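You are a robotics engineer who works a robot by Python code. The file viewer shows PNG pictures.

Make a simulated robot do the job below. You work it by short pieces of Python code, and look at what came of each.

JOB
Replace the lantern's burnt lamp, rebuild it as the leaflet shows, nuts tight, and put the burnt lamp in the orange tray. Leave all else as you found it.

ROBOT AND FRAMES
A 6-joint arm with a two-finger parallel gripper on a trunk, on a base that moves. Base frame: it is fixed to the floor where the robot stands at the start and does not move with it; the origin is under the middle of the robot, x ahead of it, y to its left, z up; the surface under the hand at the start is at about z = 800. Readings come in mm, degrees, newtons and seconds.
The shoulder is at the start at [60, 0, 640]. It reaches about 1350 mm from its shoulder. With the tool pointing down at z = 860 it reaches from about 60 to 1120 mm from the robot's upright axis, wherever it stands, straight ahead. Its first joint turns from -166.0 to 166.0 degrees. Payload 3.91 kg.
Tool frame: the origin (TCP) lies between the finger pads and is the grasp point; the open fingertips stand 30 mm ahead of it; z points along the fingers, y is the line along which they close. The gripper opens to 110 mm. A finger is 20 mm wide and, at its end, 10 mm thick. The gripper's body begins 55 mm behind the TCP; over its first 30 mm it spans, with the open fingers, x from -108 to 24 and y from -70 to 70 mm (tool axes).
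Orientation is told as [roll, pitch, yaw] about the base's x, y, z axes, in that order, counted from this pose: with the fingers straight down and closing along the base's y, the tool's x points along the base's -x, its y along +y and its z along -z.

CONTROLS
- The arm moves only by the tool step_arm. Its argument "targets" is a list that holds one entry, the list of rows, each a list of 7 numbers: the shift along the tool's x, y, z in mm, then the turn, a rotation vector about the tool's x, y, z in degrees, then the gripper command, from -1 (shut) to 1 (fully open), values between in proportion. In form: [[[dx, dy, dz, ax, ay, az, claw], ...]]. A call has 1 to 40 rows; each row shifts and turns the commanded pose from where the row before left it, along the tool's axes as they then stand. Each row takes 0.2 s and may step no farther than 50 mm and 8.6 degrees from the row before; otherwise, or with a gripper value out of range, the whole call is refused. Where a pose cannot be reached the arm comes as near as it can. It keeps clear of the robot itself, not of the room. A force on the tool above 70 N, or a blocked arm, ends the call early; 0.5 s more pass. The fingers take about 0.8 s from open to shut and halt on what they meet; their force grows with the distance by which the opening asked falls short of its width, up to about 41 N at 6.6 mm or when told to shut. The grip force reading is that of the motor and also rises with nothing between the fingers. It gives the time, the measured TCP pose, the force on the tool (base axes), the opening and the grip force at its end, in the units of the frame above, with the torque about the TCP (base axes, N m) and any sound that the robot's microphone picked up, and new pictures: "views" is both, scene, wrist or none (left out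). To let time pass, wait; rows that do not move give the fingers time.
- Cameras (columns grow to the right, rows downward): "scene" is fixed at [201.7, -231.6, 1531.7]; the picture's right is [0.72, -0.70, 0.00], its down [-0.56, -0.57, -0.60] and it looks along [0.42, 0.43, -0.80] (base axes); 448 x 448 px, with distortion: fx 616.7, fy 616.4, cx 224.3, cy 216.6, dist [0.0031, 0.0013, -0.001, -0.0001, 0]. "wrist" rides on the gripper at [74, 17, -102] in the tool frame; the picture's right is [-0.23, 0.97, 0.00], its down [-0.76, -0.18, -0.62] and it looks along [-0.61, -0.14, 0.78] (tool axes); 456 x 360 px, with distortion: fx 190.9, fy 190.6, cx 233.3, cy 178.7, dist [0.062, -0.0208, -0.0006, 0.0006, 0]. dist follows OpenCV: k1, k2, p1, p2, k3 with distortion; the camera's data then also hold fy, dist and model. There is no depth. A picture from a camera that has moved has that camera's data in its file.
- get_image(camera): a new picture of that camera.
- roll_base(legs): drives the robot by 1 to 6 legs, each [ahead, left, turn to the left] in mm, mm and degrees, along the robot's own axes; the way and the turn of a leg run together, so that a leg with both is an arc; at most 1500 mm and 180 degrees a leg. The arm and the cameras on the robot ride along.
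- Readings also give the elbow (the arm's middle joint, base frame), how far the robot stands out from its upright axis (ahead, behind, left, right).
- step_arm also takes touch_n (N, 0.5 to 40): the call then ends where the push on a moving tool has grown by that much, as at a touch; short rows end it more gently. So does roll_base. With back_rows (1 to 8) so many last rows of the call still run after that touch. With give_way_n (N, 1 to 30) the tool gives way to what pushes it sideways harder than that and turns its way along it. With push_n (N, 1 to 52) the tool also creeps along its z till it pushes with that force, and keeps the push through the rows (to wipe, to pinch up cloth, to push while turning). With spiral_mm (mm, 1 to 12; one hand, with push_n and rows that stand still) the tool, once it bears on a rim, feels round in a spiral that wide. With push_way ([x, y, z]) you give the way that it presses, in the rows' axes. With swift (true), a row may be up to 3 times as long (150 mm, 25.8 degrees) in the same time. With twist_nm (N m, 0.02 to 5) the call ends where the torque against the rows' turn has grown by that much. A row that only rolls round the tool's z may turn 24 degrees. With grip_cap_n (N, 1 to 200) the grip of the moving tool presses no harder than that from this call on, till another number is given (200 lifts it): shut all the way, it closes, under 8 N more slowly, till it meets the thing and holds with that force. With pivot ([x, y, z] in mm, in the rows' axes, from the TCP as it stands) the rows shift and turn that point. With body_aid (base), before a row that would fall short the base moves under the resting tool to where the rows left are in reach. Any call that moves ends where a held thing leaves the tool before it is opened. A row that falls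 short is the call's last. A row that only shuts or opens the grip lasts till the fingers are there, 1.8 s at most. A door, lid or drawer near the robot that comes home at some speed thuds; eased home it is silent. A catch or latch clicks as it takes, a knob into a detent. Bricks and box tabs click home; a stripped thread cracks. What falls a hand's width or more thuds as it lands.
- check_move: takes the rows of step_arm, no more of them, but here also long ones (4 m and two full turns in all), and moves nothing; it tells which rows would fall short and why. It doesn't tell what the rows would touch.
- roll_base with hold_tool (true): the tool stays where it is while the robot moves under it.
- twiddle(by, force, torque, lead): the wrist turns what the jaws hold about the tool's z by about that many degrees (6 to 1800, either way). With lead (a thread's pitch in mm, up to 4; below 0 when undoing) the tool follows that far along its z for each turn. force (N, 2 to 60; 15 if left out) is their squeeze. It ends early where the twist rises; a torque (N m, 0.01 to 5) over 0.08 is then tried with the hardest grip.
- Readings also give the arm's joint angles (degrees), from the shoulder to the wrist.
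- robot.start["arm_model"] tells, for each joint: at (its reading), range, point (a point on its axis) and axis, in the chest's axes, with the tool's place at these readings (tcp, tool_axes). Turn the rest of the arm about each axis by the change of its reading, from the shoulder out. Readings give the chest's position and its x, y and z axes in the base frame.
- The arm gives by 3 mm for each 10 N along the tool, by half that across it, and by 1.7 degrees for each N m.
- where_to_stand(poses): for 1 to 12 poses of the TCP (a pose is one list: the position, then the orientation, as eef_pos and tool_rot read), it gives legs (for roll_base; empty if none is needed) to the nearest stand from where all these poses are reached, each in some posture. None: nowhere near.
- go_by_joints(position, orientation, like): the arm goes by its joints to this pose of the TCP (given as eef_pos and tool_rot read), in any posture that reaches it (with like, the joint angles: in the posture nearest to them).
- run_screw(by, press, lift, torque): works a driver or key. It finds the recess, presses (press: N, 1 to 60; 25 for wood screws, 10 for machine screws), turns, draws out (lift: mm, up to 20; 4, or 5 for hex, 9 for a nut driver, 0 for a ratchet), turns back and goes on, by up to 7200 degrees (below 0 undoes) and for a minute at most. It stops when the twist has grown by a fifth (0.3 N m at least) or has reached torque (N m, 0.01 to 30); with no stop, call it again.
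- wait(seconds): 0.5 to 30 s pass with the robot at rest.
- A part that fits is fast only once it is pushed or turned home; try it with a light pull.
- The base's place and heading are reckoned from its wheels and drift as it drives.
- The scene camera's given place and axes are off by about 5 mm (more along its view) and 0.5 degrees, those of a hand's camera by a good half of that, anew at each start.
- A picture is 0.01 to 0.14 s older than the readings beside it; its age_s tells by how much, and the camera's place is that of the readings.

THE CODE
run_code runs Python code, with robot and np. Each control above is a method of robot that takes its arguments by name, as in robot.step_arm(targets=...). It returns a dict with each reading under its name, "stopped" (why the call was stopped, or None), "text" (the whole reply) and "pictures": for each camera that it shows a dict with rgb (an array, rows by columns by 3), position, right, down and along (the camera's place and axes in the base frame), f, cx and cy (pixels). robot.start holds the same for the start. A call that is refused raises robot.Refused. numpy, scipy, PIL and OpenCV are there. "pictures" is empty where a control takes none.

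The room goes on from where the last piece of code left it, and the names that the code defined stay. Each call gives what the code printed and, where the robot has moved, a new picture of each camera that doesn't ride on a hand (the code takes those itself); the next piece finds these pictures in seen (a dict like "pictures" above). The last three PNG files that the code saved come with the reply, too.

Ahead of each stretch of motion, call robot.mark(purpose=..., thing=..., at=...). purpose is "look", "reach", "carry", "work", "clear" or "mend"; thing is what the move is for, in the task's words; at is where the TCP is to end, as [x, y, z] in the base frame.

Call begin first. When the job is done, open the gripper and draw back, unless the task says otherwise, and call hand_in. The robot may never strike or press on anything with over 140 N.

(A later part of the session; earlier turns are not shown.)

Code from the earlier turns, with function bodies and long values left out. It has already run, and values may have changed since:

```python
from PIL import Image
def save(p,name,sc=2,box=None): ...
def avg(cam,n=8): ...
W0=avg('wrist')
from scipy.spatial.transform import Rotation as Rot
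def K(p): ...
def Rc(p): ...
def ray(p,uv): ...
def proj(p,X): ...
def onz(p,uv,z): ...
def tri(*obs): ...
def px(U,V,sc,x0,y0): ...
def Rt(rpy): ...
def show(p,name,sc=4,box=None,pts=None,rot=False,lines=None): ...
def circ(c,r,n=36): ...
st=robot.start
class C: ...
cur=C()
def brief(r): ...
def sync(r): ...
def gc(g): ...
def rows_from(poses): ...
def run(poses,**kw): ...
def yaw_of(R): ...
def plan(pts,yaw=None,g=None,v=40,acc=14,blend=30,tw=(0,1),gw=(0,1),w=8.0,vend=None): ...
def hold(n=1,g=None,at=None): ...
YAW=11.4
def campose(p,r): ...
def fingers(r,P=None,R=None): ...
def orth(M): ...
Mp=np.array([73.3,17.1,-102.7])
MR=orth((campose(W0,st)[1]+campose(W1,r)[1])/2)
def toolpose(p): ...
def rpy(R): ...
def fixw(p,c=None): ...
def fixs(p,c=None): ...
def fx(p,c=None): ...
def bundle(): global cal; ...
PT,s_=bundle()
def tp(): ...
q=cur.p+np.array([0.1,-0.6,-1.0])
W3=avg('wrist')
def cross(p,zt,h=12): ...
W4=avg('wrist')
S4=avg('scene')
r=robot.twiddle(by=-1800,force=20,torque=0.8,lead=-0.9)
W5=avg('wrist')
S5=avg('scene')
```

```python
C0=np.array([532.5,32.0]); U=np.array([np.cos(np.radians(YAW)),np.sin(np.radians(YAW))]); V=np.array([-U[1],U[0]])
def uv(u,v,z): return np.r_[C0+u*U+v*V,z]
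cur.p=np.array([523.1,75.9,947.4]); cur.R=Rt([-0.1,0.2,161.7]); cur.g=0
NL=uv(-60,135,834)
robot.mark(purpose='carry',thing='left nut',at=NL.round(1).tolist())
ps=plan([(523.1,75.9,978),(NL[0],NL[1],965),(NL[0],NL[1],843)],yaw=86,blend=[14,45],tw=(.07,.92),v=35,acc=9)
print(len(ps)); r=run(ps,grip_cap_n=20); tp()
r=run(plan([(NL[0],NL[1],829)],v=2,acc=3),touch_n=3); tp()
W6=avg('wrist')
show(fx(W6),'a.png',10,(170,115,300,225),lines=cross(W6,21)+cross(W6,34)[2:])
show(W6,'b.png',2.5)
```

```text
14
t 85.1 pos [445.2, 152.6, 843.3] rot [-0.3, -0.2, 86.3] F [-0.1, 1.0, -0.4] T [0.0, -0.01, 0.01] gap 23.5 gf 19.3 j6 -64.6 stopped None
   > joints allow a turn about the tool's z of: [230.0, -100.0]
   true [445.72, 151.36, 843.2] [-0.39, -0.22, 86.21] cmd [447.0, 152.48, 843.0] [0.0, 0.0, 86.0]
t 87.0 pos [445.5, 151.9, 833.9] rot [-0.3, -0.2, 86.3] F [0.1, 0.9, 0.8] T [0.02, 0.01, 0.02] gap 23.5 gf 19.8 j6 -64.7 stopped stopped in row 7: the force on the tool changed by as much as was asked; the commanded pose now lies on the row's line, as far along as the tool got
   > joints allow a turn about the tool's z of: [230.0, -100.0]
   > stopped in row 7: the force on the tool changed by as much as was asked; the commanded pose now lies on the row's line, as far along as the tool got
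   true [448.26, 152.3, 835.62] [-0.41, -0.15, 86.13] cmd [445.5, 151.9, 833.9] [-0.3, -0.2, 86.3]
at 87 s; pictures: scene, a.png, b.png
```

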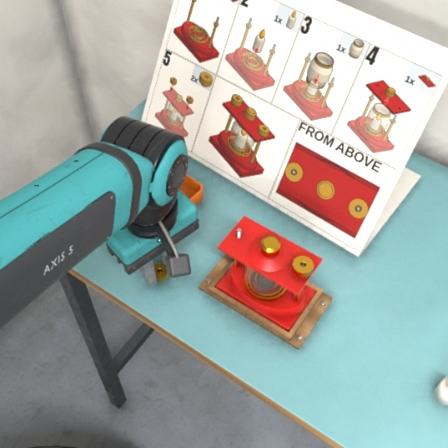

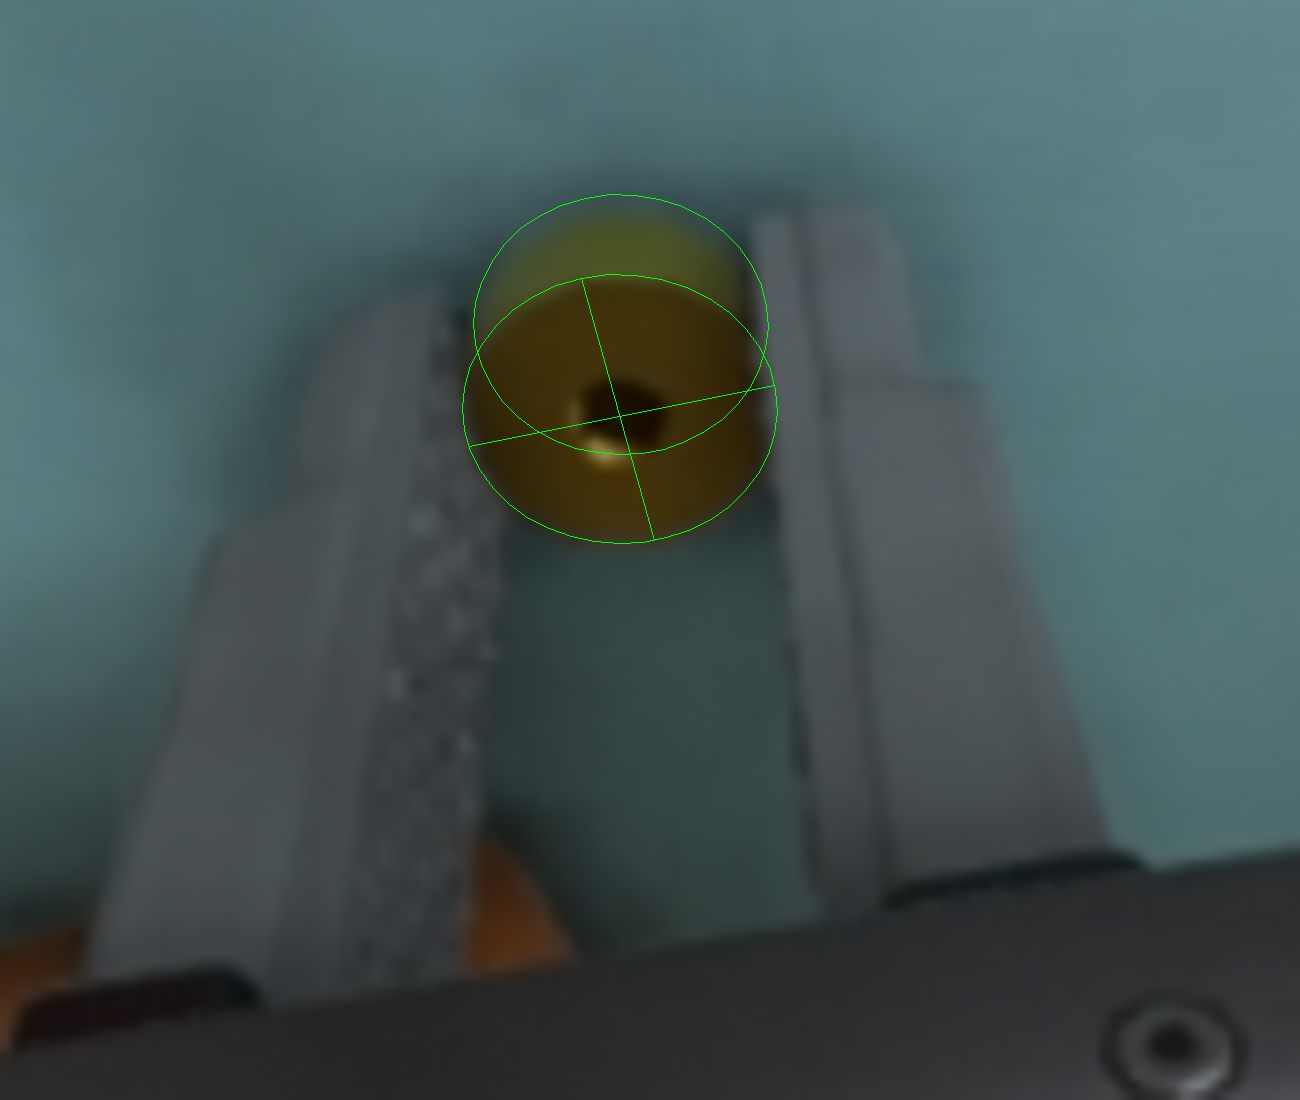

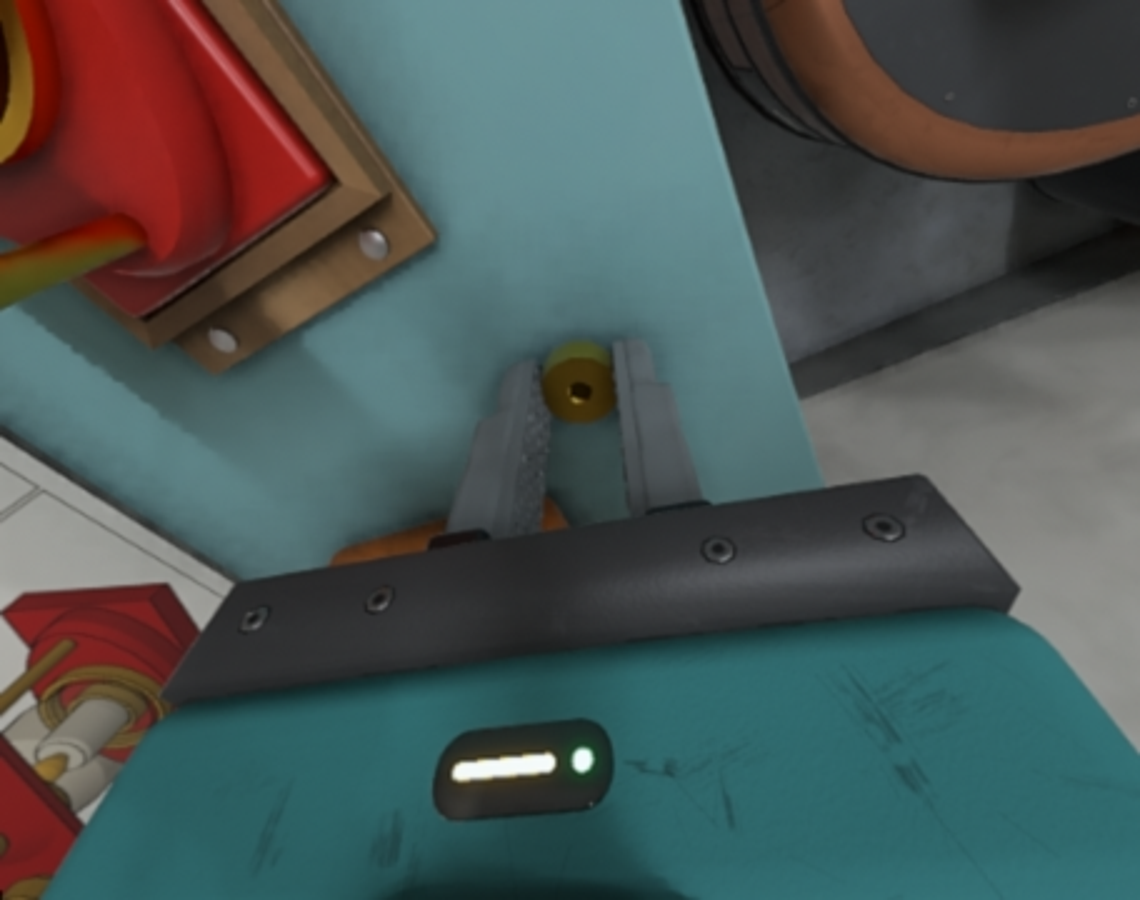

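```python
S6=avg('scene'); W6['r']=r; W0['r']=st
NLset=np.array([445.5,152.0,834.2])
show(S6,'c.png',4,(135,0,448,260))
cur.p=np.array([445.7,152.0,834.0]); cur.R=Rt([-0.22,-0.15,86.2])
robot.mark(purpose='clear',thing='left nut',at=[445.7,152,900])
r=run(hold(1,g=34))
NR0=np.array([541.8,-12.6,936])
robot.mark(purpose='reach',thing='right nut',at=NR0.tolist())
ps=plan([(445.7,152,975),(NR0[0],NR0[1],985),(NR0[0],NR0[1],955)],yaw=YAW,blend=[45,25],tw=(.2,.95),v=38,acc=11,vend=7)
print(len(ps)); r=run(ps); tp()
W7=avg('wrist');S7=avg('scene');W7['r']=r
def toolpose(p):
    R=orth(Rc(p)).T@MR; P=np.array(p['position'])-R@Mp
    if 'r' in p:
        P=.2*P+.8*np.array(p['r']['eef_pos']); R=orth(R+Rt(p['r']['tool_rot']))
    return P,R
P,R=toolpose(W7)
show(fx(W7),'a.png',7,(170,80,380,225),lines=cross(W7,P[2]-916.5))
show(fx(S6),'b.png',7,(190,190,345,345),lines=[circ(PT['nutR'],12),[(523.2,76.5,904),(523.2,76.5,914)]])
```

```text
t 87.7 pos [445.7, 152.2, 833.8] rot [-0.3, -0.2, 86.3] F [0.0, 0.6, -0.5] T [0.01, -0.02, 0.02] gap 33.3 gf 0.2 j6 -64.7 stopped None
   > mean force: [-0.18, 0.34, 0.11]
   > joints allow a turn about the tool's z of: [230.0, -100.0]
16
t 91.4 pos [542.6, -12.4, 954.6] rot [0.0, -0.2, 11.5] F [0.4, -0.2, 0.5] T [0.01, 0.01, 0.01] gap 33.3 gf 0.0 j6 -13.0 stopped None
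   > joints allow a turn about the tool's z of: [180.0, -160.0]
   true [542.54, -13.37, 956.43] [-0.08, -0.16, 11.46] cmd [541.8, -12.6, 955.0] [0.0, 0.0, 11.4]
at 91 s; pictures: scene, c.png, a.png, b.png
```

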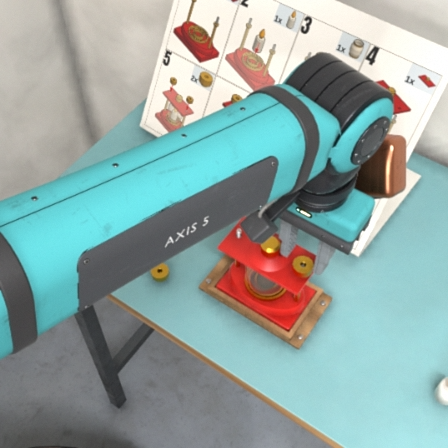

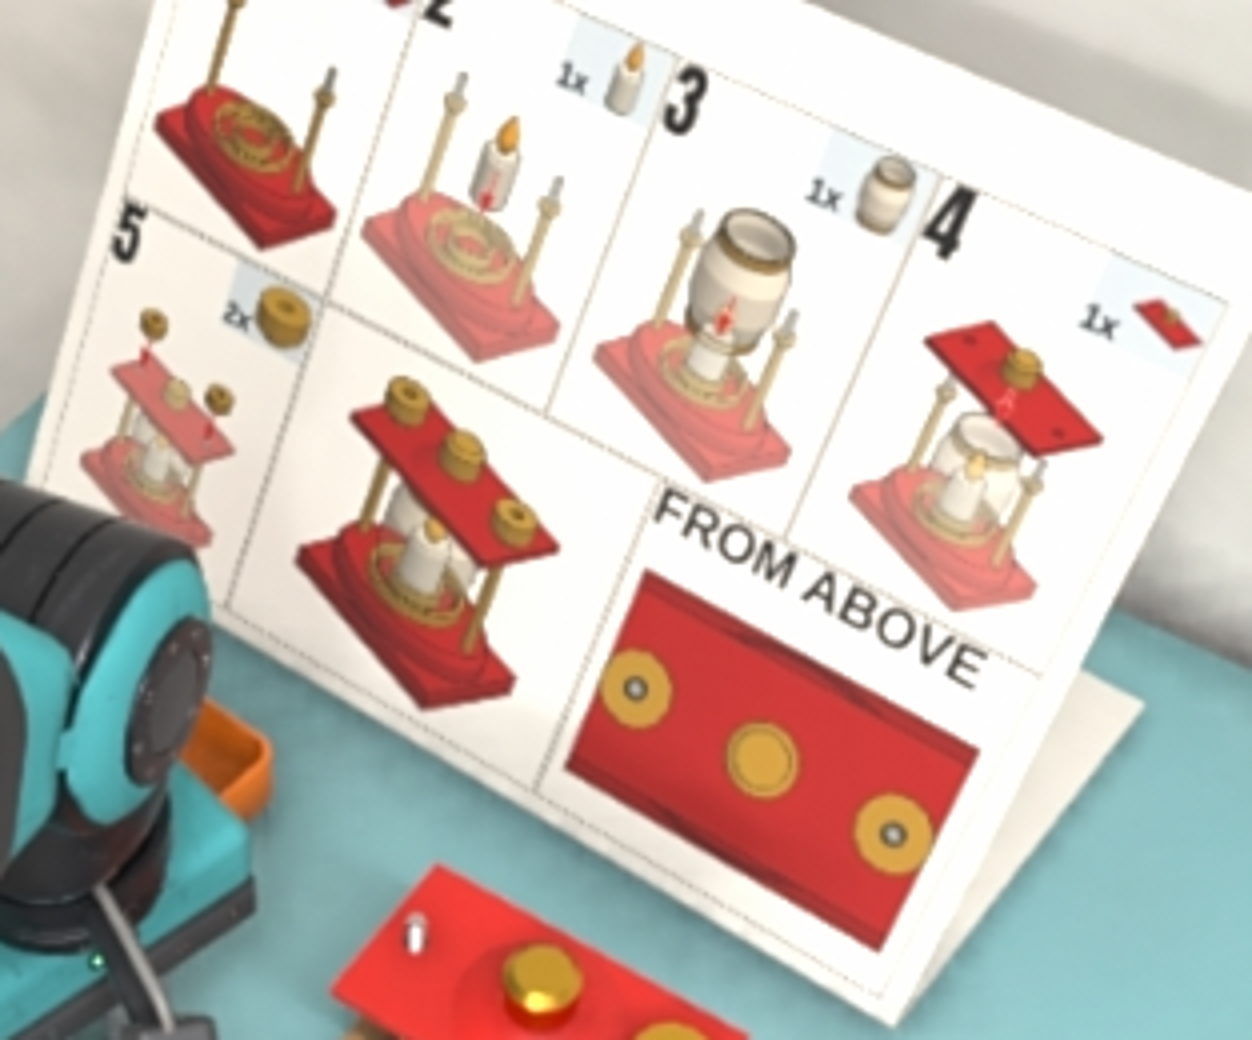

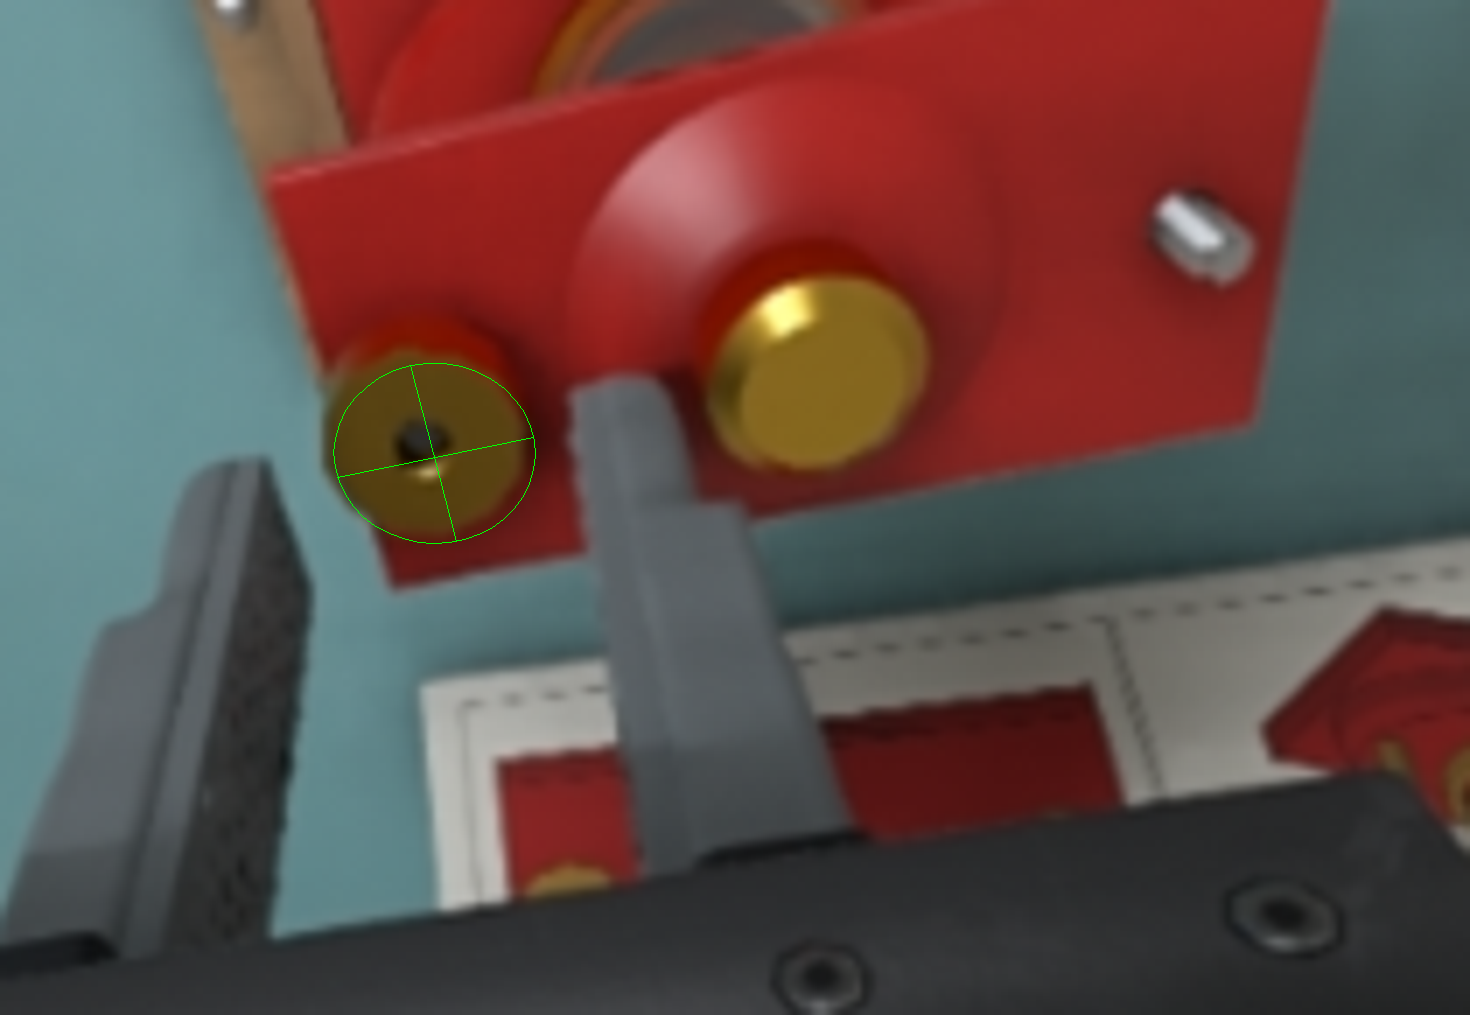

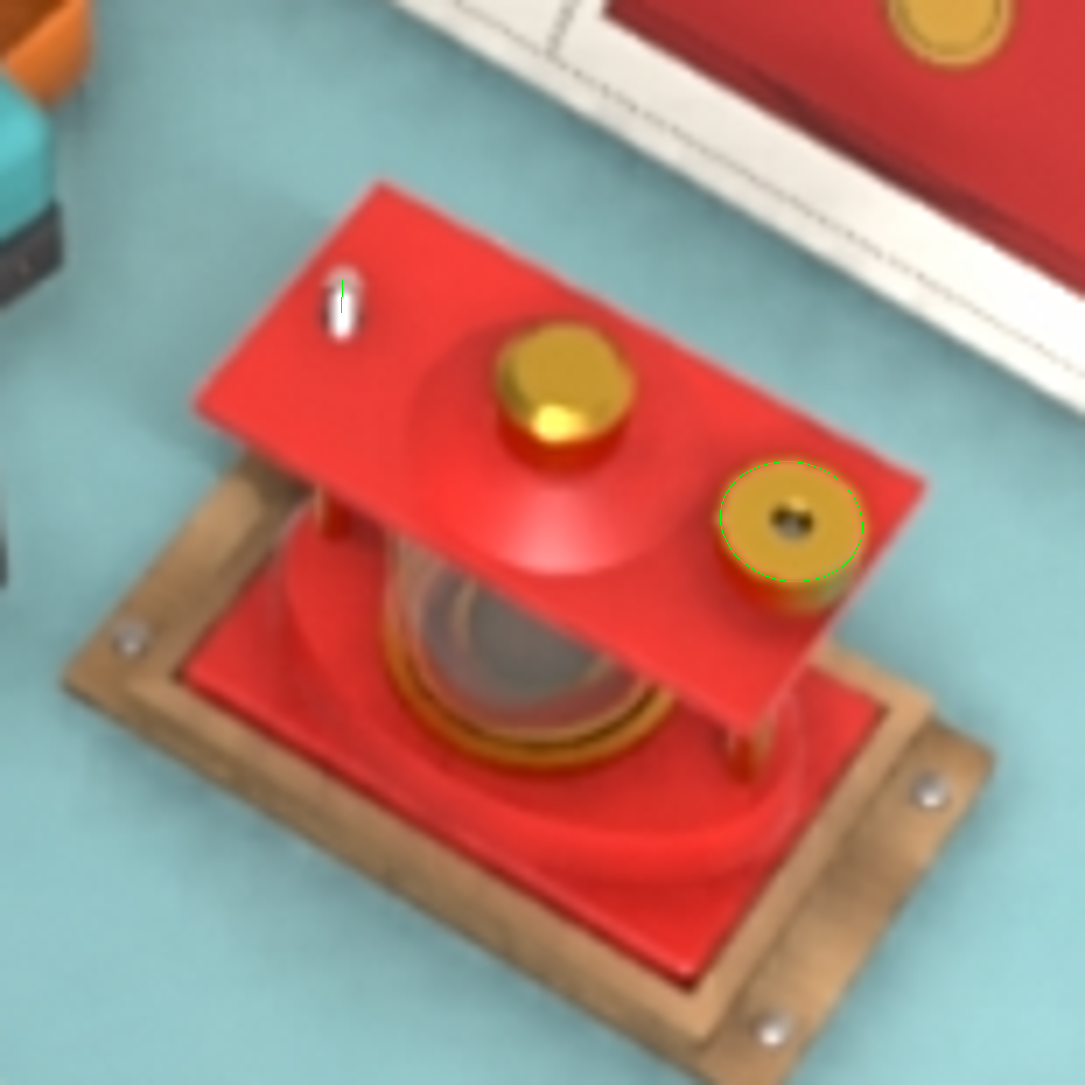

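```python
X=onz(fx(W7),px(424,443,7,170,80),916.1); print(X,X-P)
q=cur.p+np.array([-1.2,-1.1,-18.6])
ps=plan([q],v=8,acc=5); ps+=hold(1,g=0,at=ps[-1])+hold(2,g=0,at=ps[-1])
r=run(ps,grip_cap_n=20)
def pics():
    W=avg('wrist');S=avg('scene');W['r']=cur.r; return W,S
W8,S8=pics()
show(fx(W8),'a.png',10,(170,115,300,225),lines=cross(W8,20.5))
```

```text
[540.9 -13.8 916.1] [ -1.7  -1.2 -38.9]
t 93.7 pos [541.7, -12.8, 936.8] rot [0.0, -0.1, 11.5] F [1.2, 0.2, 0.0] T [0.04, -0.03, 0.0] gap 23.5 gf 19.0 j6 -13.2 stopped None
   > mean force: [0.78, -0.12, 0.6]
   > joints allow a turn about the tool's z of: [180.0, -160.0]
at 94 s; pictures: scene, a.png
```

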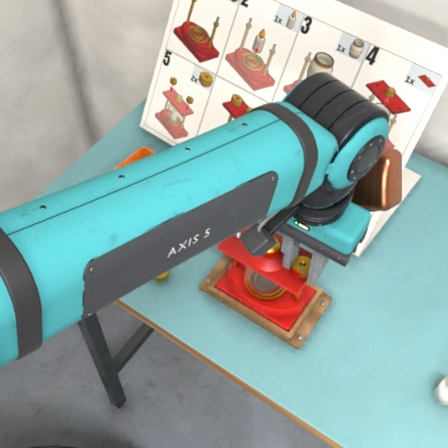

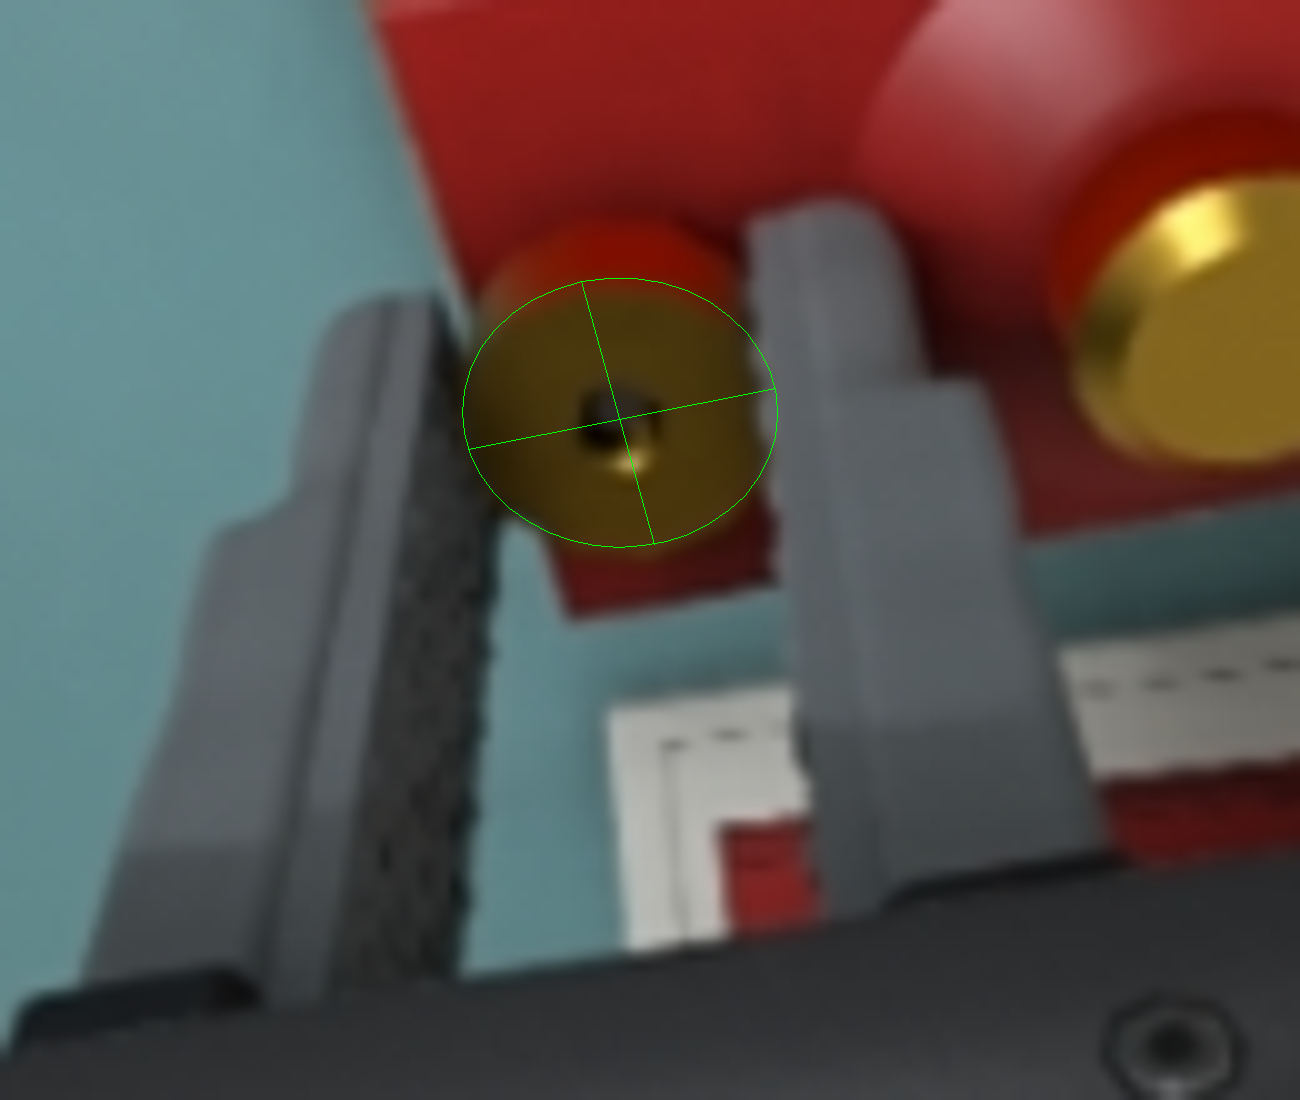

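```python
robot.mark(purpose='work',thing='right nut',at=[541.5,-13,947])
r=robot.twiddle(by=-1800,force=25,torque=0.8,lead=-1.0); cur.r=r; brief(r); tp()
W9,S9=pics()
show(fx(W9),'a.png',10,(170,115,300,225),lines=cross(W9,20.5))
show(W9,'b.png',2.5)
```

```text
t 100.1 pos [540.7, -14.3, 941.2] rot [0.3, -0.2, 151.6] F [0.5, 0.0, -2.2] T [-0.08, -0.02, -0.01] gap 23.2 gf 24.4 j6 -153.1 stopped it has come off its thread and is still held
   > fingers rolled: -140.0
   > strokes: 2
   > stopped: it has come off its thread and is still held
   true [541.49, -14.58, 941.07] [0.3, -0.28, 151.56] cmd [540.6, -13.7, 936.4] [0.0, 0.0, 11.4]
at 100 s; pictures: scene, a.png, b.png
```

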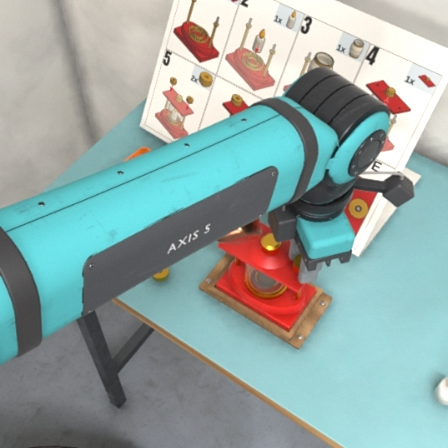

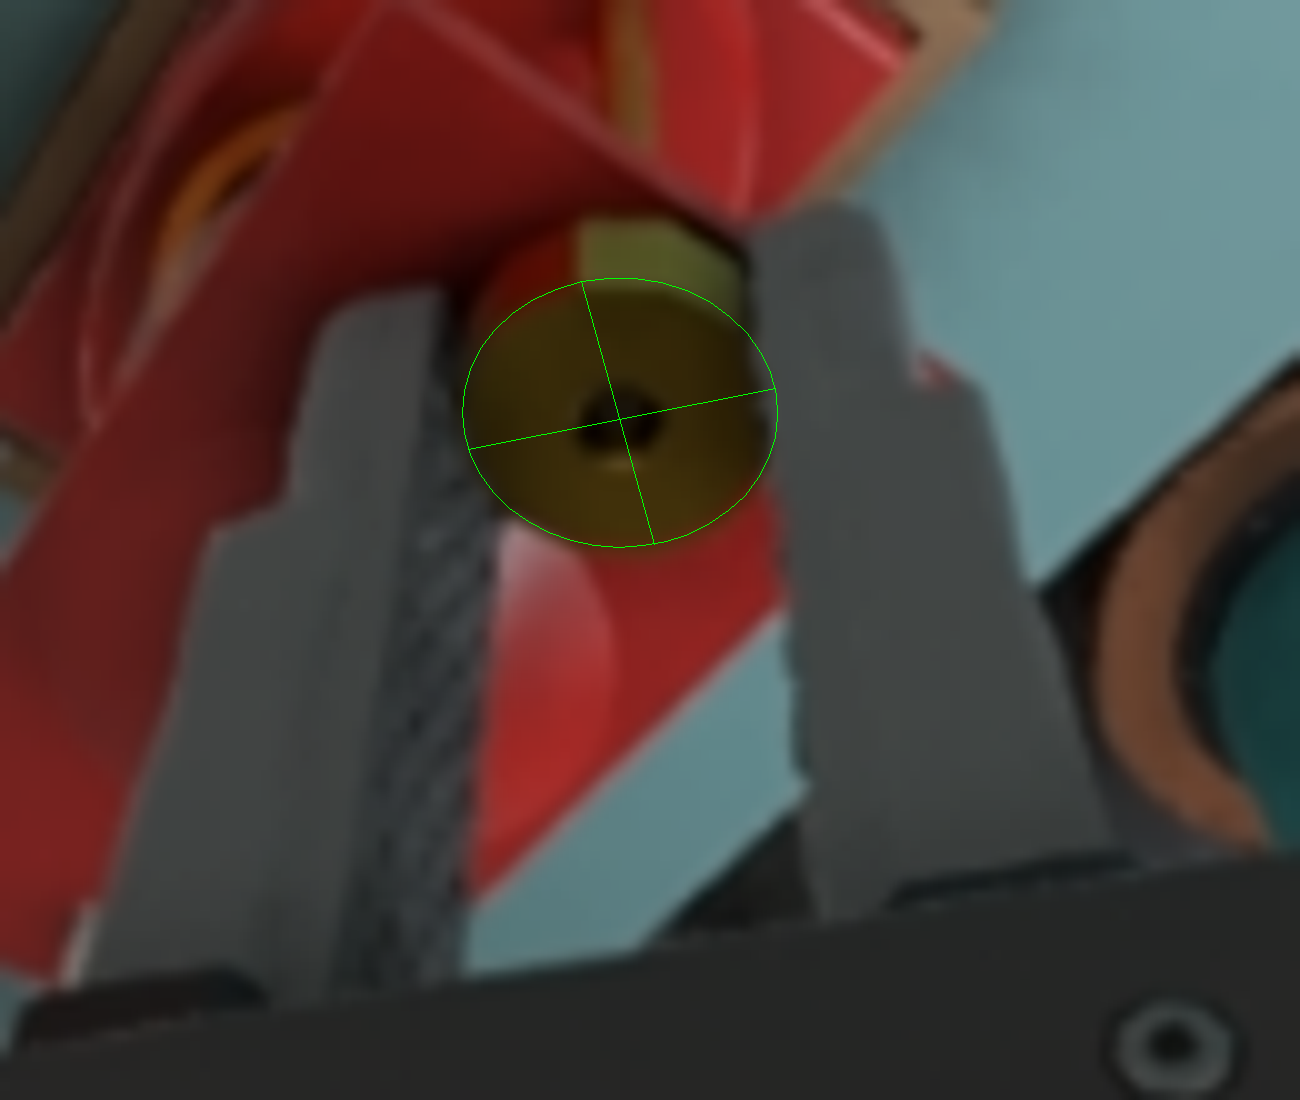

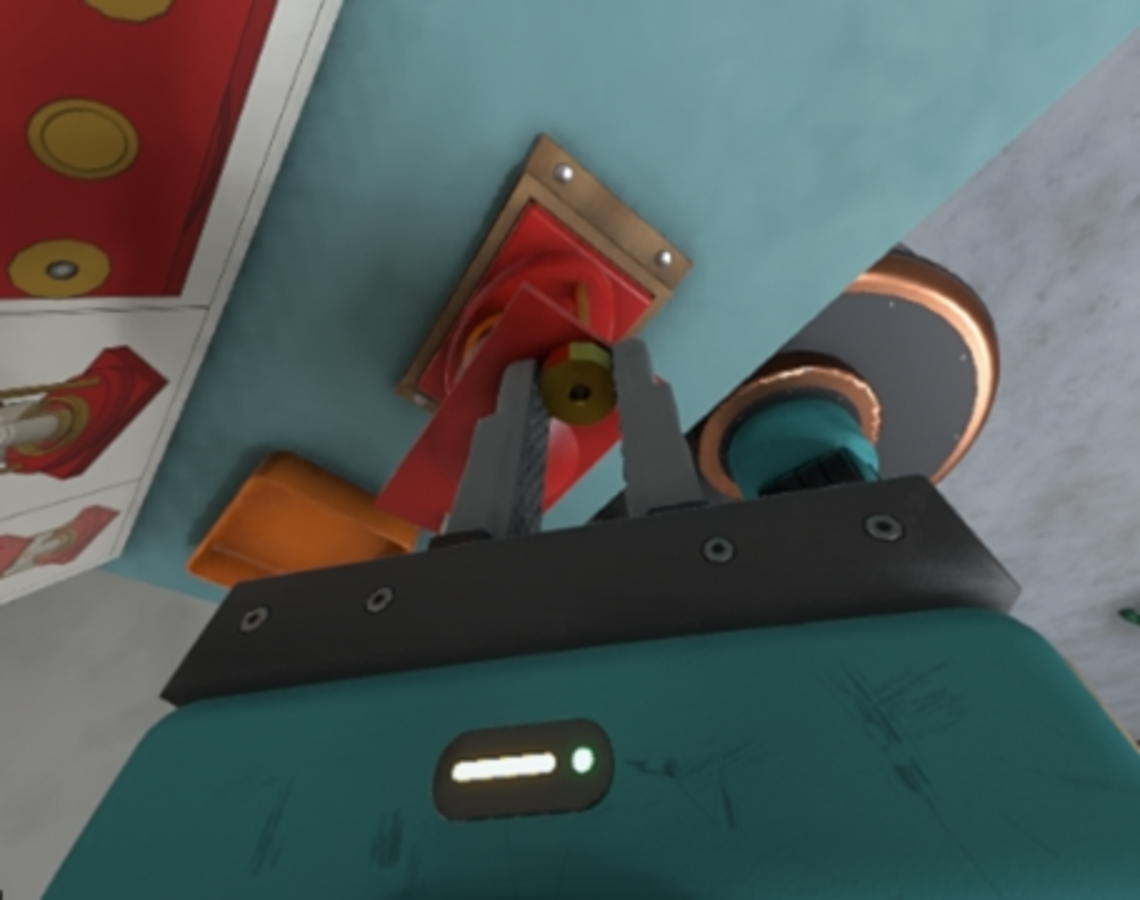

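```python
def side(ps,name,box,sc):
    ims=[Image.fromarray(np.clip(p['rgb'],0,255).astype(np.uint8)).crop(box) for p in ps]
    ims=[i.resize((i.width*sc,i.height*sc),Image.BICUBIC) for i in ims]
    o=Image.new('RGB',(sum(i.width for i in ims),ims[0].height)); x=0
    for i in ims: o.paste(i,(x,0)); x+=i.width
    o.save(name)
side([S8,S9],'a.png',(235,235,340,355),7)
d={'rgb':128+2*(S9['rgb']-S8['rgb'])}; show(d,'b.png',7,(190,200,345,355))
r=robot.wait(seconds=0.5); brief(r)
```

```text
t 100.6 pos [540.3, -14.2, 941.3] rot [0.4, -0.1, 151.5] F [-0.3, 0.9, -2.4] T [-0.06, -0.05, 0.01] gap 23.6 gf 20.6 j6 -153.0 stopped None
   > mean force: [-0.01, 0.46, -2.45]
at 101 s; pictures: scene, a.png, b.png
```

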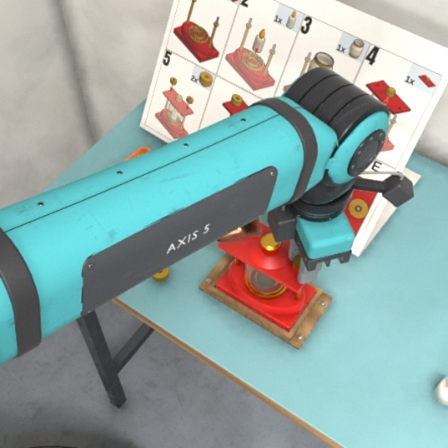

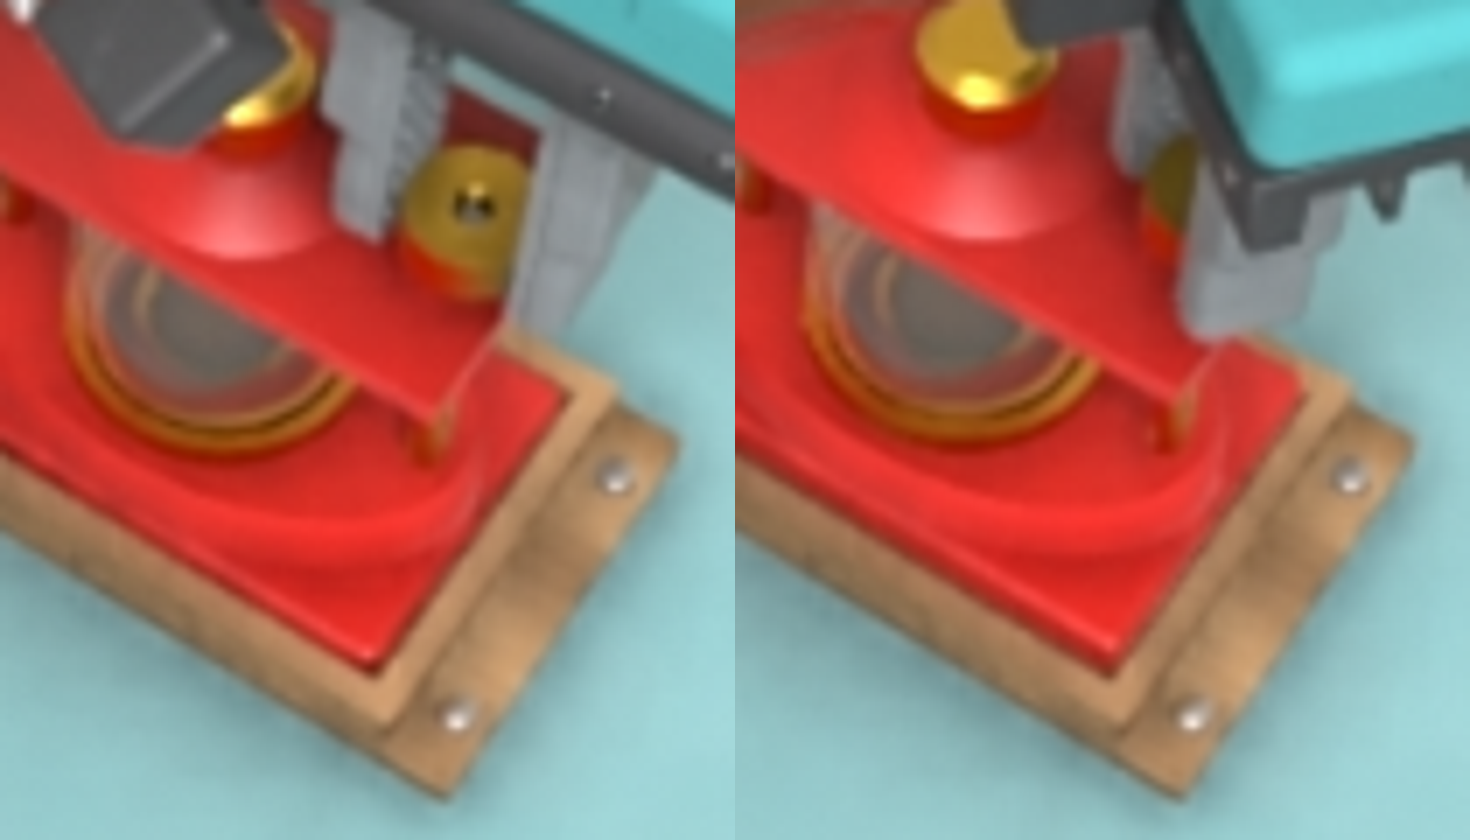

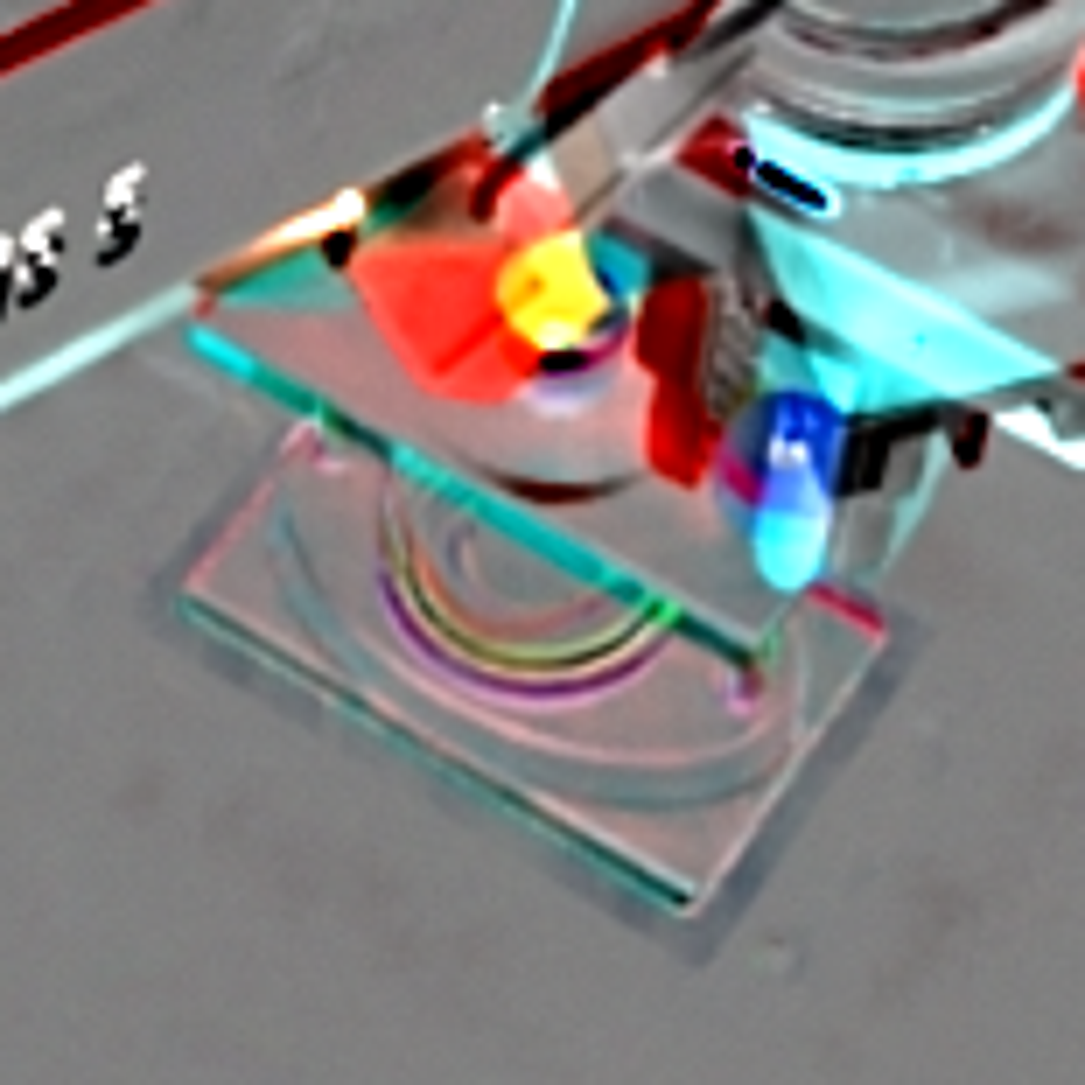

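```python
cur.p=np.array([540.6,-13.9,941.5]); cur.R=Rt([0.1,-0.05,151.4]); cur.g=0
robot.mark(purpose='mend',thing='lantern',at=[540.8,-13.6,937])
ps=plan([(540.9,-13.6,936.7)],v=2,acc=2); ps+=hold(2,at=ps[-1])
r=run(ps)
W10,S10=pics()
d={'rgb':128+2*(S10['rgb']-S8['rgb'])}; show(d,'b.png',7,(190,200,345,355))
```

```text
t 102.0 pos [541.5, -13.1, 936.9] rot [0.3, -0.4, 151.6] F [-1.0, -0.5, -0.2] T [0.08, -0.03, -0.02] gap 23.6 gf 20.9 j6 -153.1 stopped None
   > mean force: [-0.18, 0.08, -1.21]
   > joints allow a turn about the tool's z of: [320.0, -20.0]
at 102 s; pictures: scene, b.png
```

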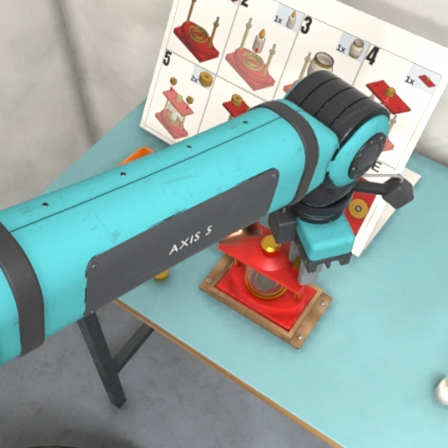

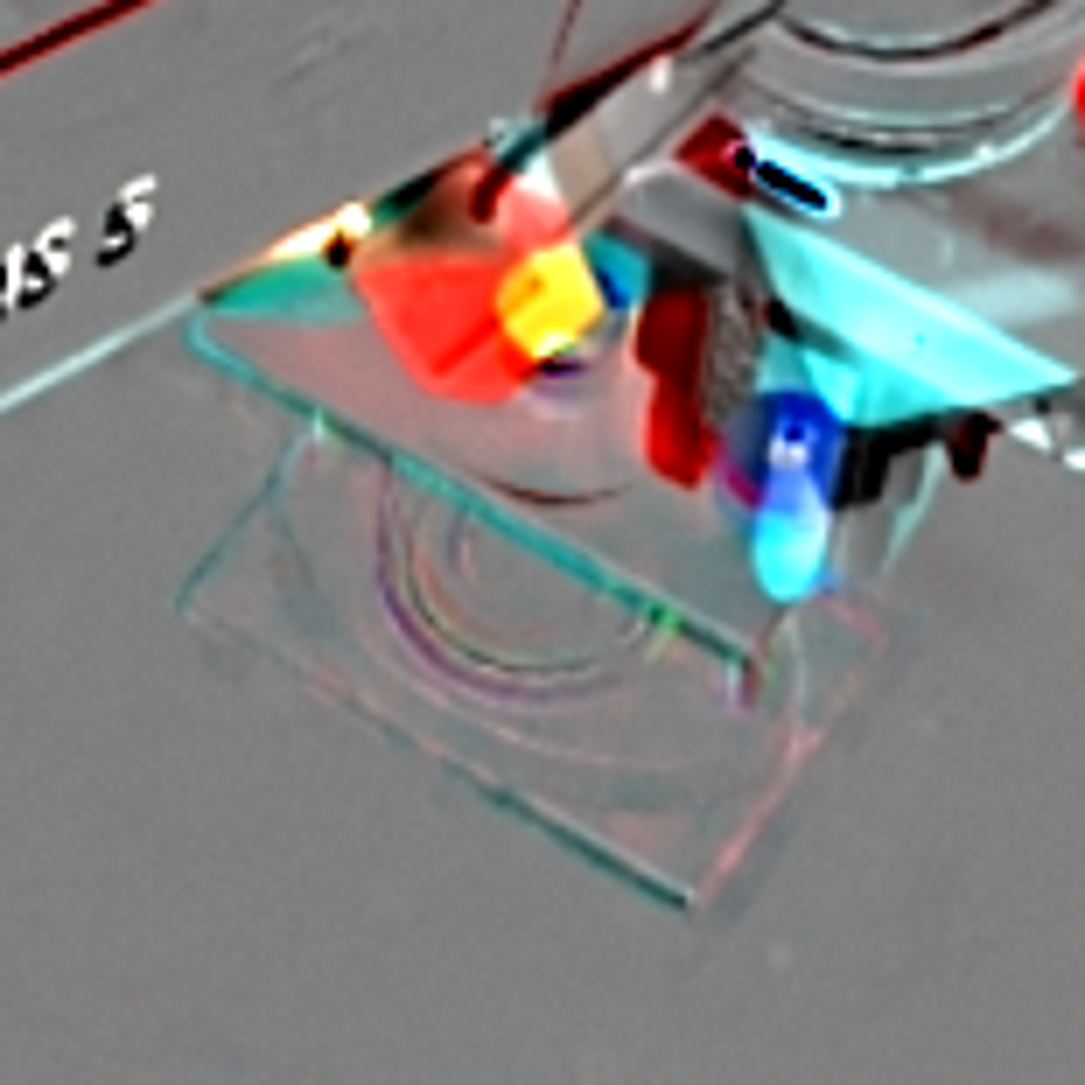

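```python
def raw(rows,**kw):
    r=robot.step_arm(targets=[[list(map(float,x)) for x in rows]],**kw); cur.r=r
    for x in rows:
        cur.p=cur.p+cur.R@np.array(x[:3],float); cur.R=cur.R@Rot.from_rotvec(x[3:6],degrees=True).as_matrix(); cur.g=(x[6]+1)*55
    if r['stopped']: sync(r)
    brief(r); return r
def roll(a,g,dz=0,step=23):
    n=int(np.ceil(abs(a)/step))+1; w=np.ones(n); w[0]=w[-1]=.5; w/=w.sum()
    return [[0,0,dz*k,0,0,a*k,gc(g)] for k in w]
def grip(g): return [[0,0,0,0,0,0,gc(g)]]
r=raw([[0,0,0.7,0,0,0,-1]]+grip(33))
robot.mark(purpose='work',thing='right nut',at=[541,-13.5,941])
r=raw(roll(310,33)+grip(0))
W11,S11=pics()
show(fx(W11),'a.png',8,(170,115,300,225),lines=cross(W11,20))
if not r['stopped'] and np.linalg.norm(r['contact_force'])<8:
    r=raw(roll(-310,0,dz=-0.86),twist_nm=0.5)
W12,S12=pics()
show(fx(W12),'c.png',8,(170,115,300,225),lines=cross(W12,20))
d={'rgb':128+2*(S12['rgb']-S8['rgb'])}; show(d,'b.png',6,(190,200,345,355))
```

```text
t 102.7 pos [540.1, -13.3, 937.6] rot [0.2, -0.3, 151.6] F [-0.2, 0.5, -0.2] T [0.01, 0.0, 0.0] gap 33.6 gf 0.0 j6 -153.2 stopped None
   > joints allow a turn about the tool's z of: [320.0, -20.0]
t 106.8 pos [541.2, -12.6, 937.4] rot [-0.2, -0.2, -158.7] F [0.6, -1.2, -0.1] T [-0.05, 0.01, -0.03] gap 24.0 gf 16.7 j6 157.0 stopped None
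   > joints allow a turn about the tool's z of: [10.0, -330.0]
t 110.3 pos [542.3, -13.4, 938.5] rot [0.1, 0.0, 151.6] F [0.2, -1.6, -0.8] T [-0.02, 0.01, -0.04] gap 24.0 gf 20.1 j6 -153.1 stopped None
   > joints allow a turn about the tool's z of: [320.0, -20.0]
at 110 s; pictures: scene, a.png, c.png, b.png
```

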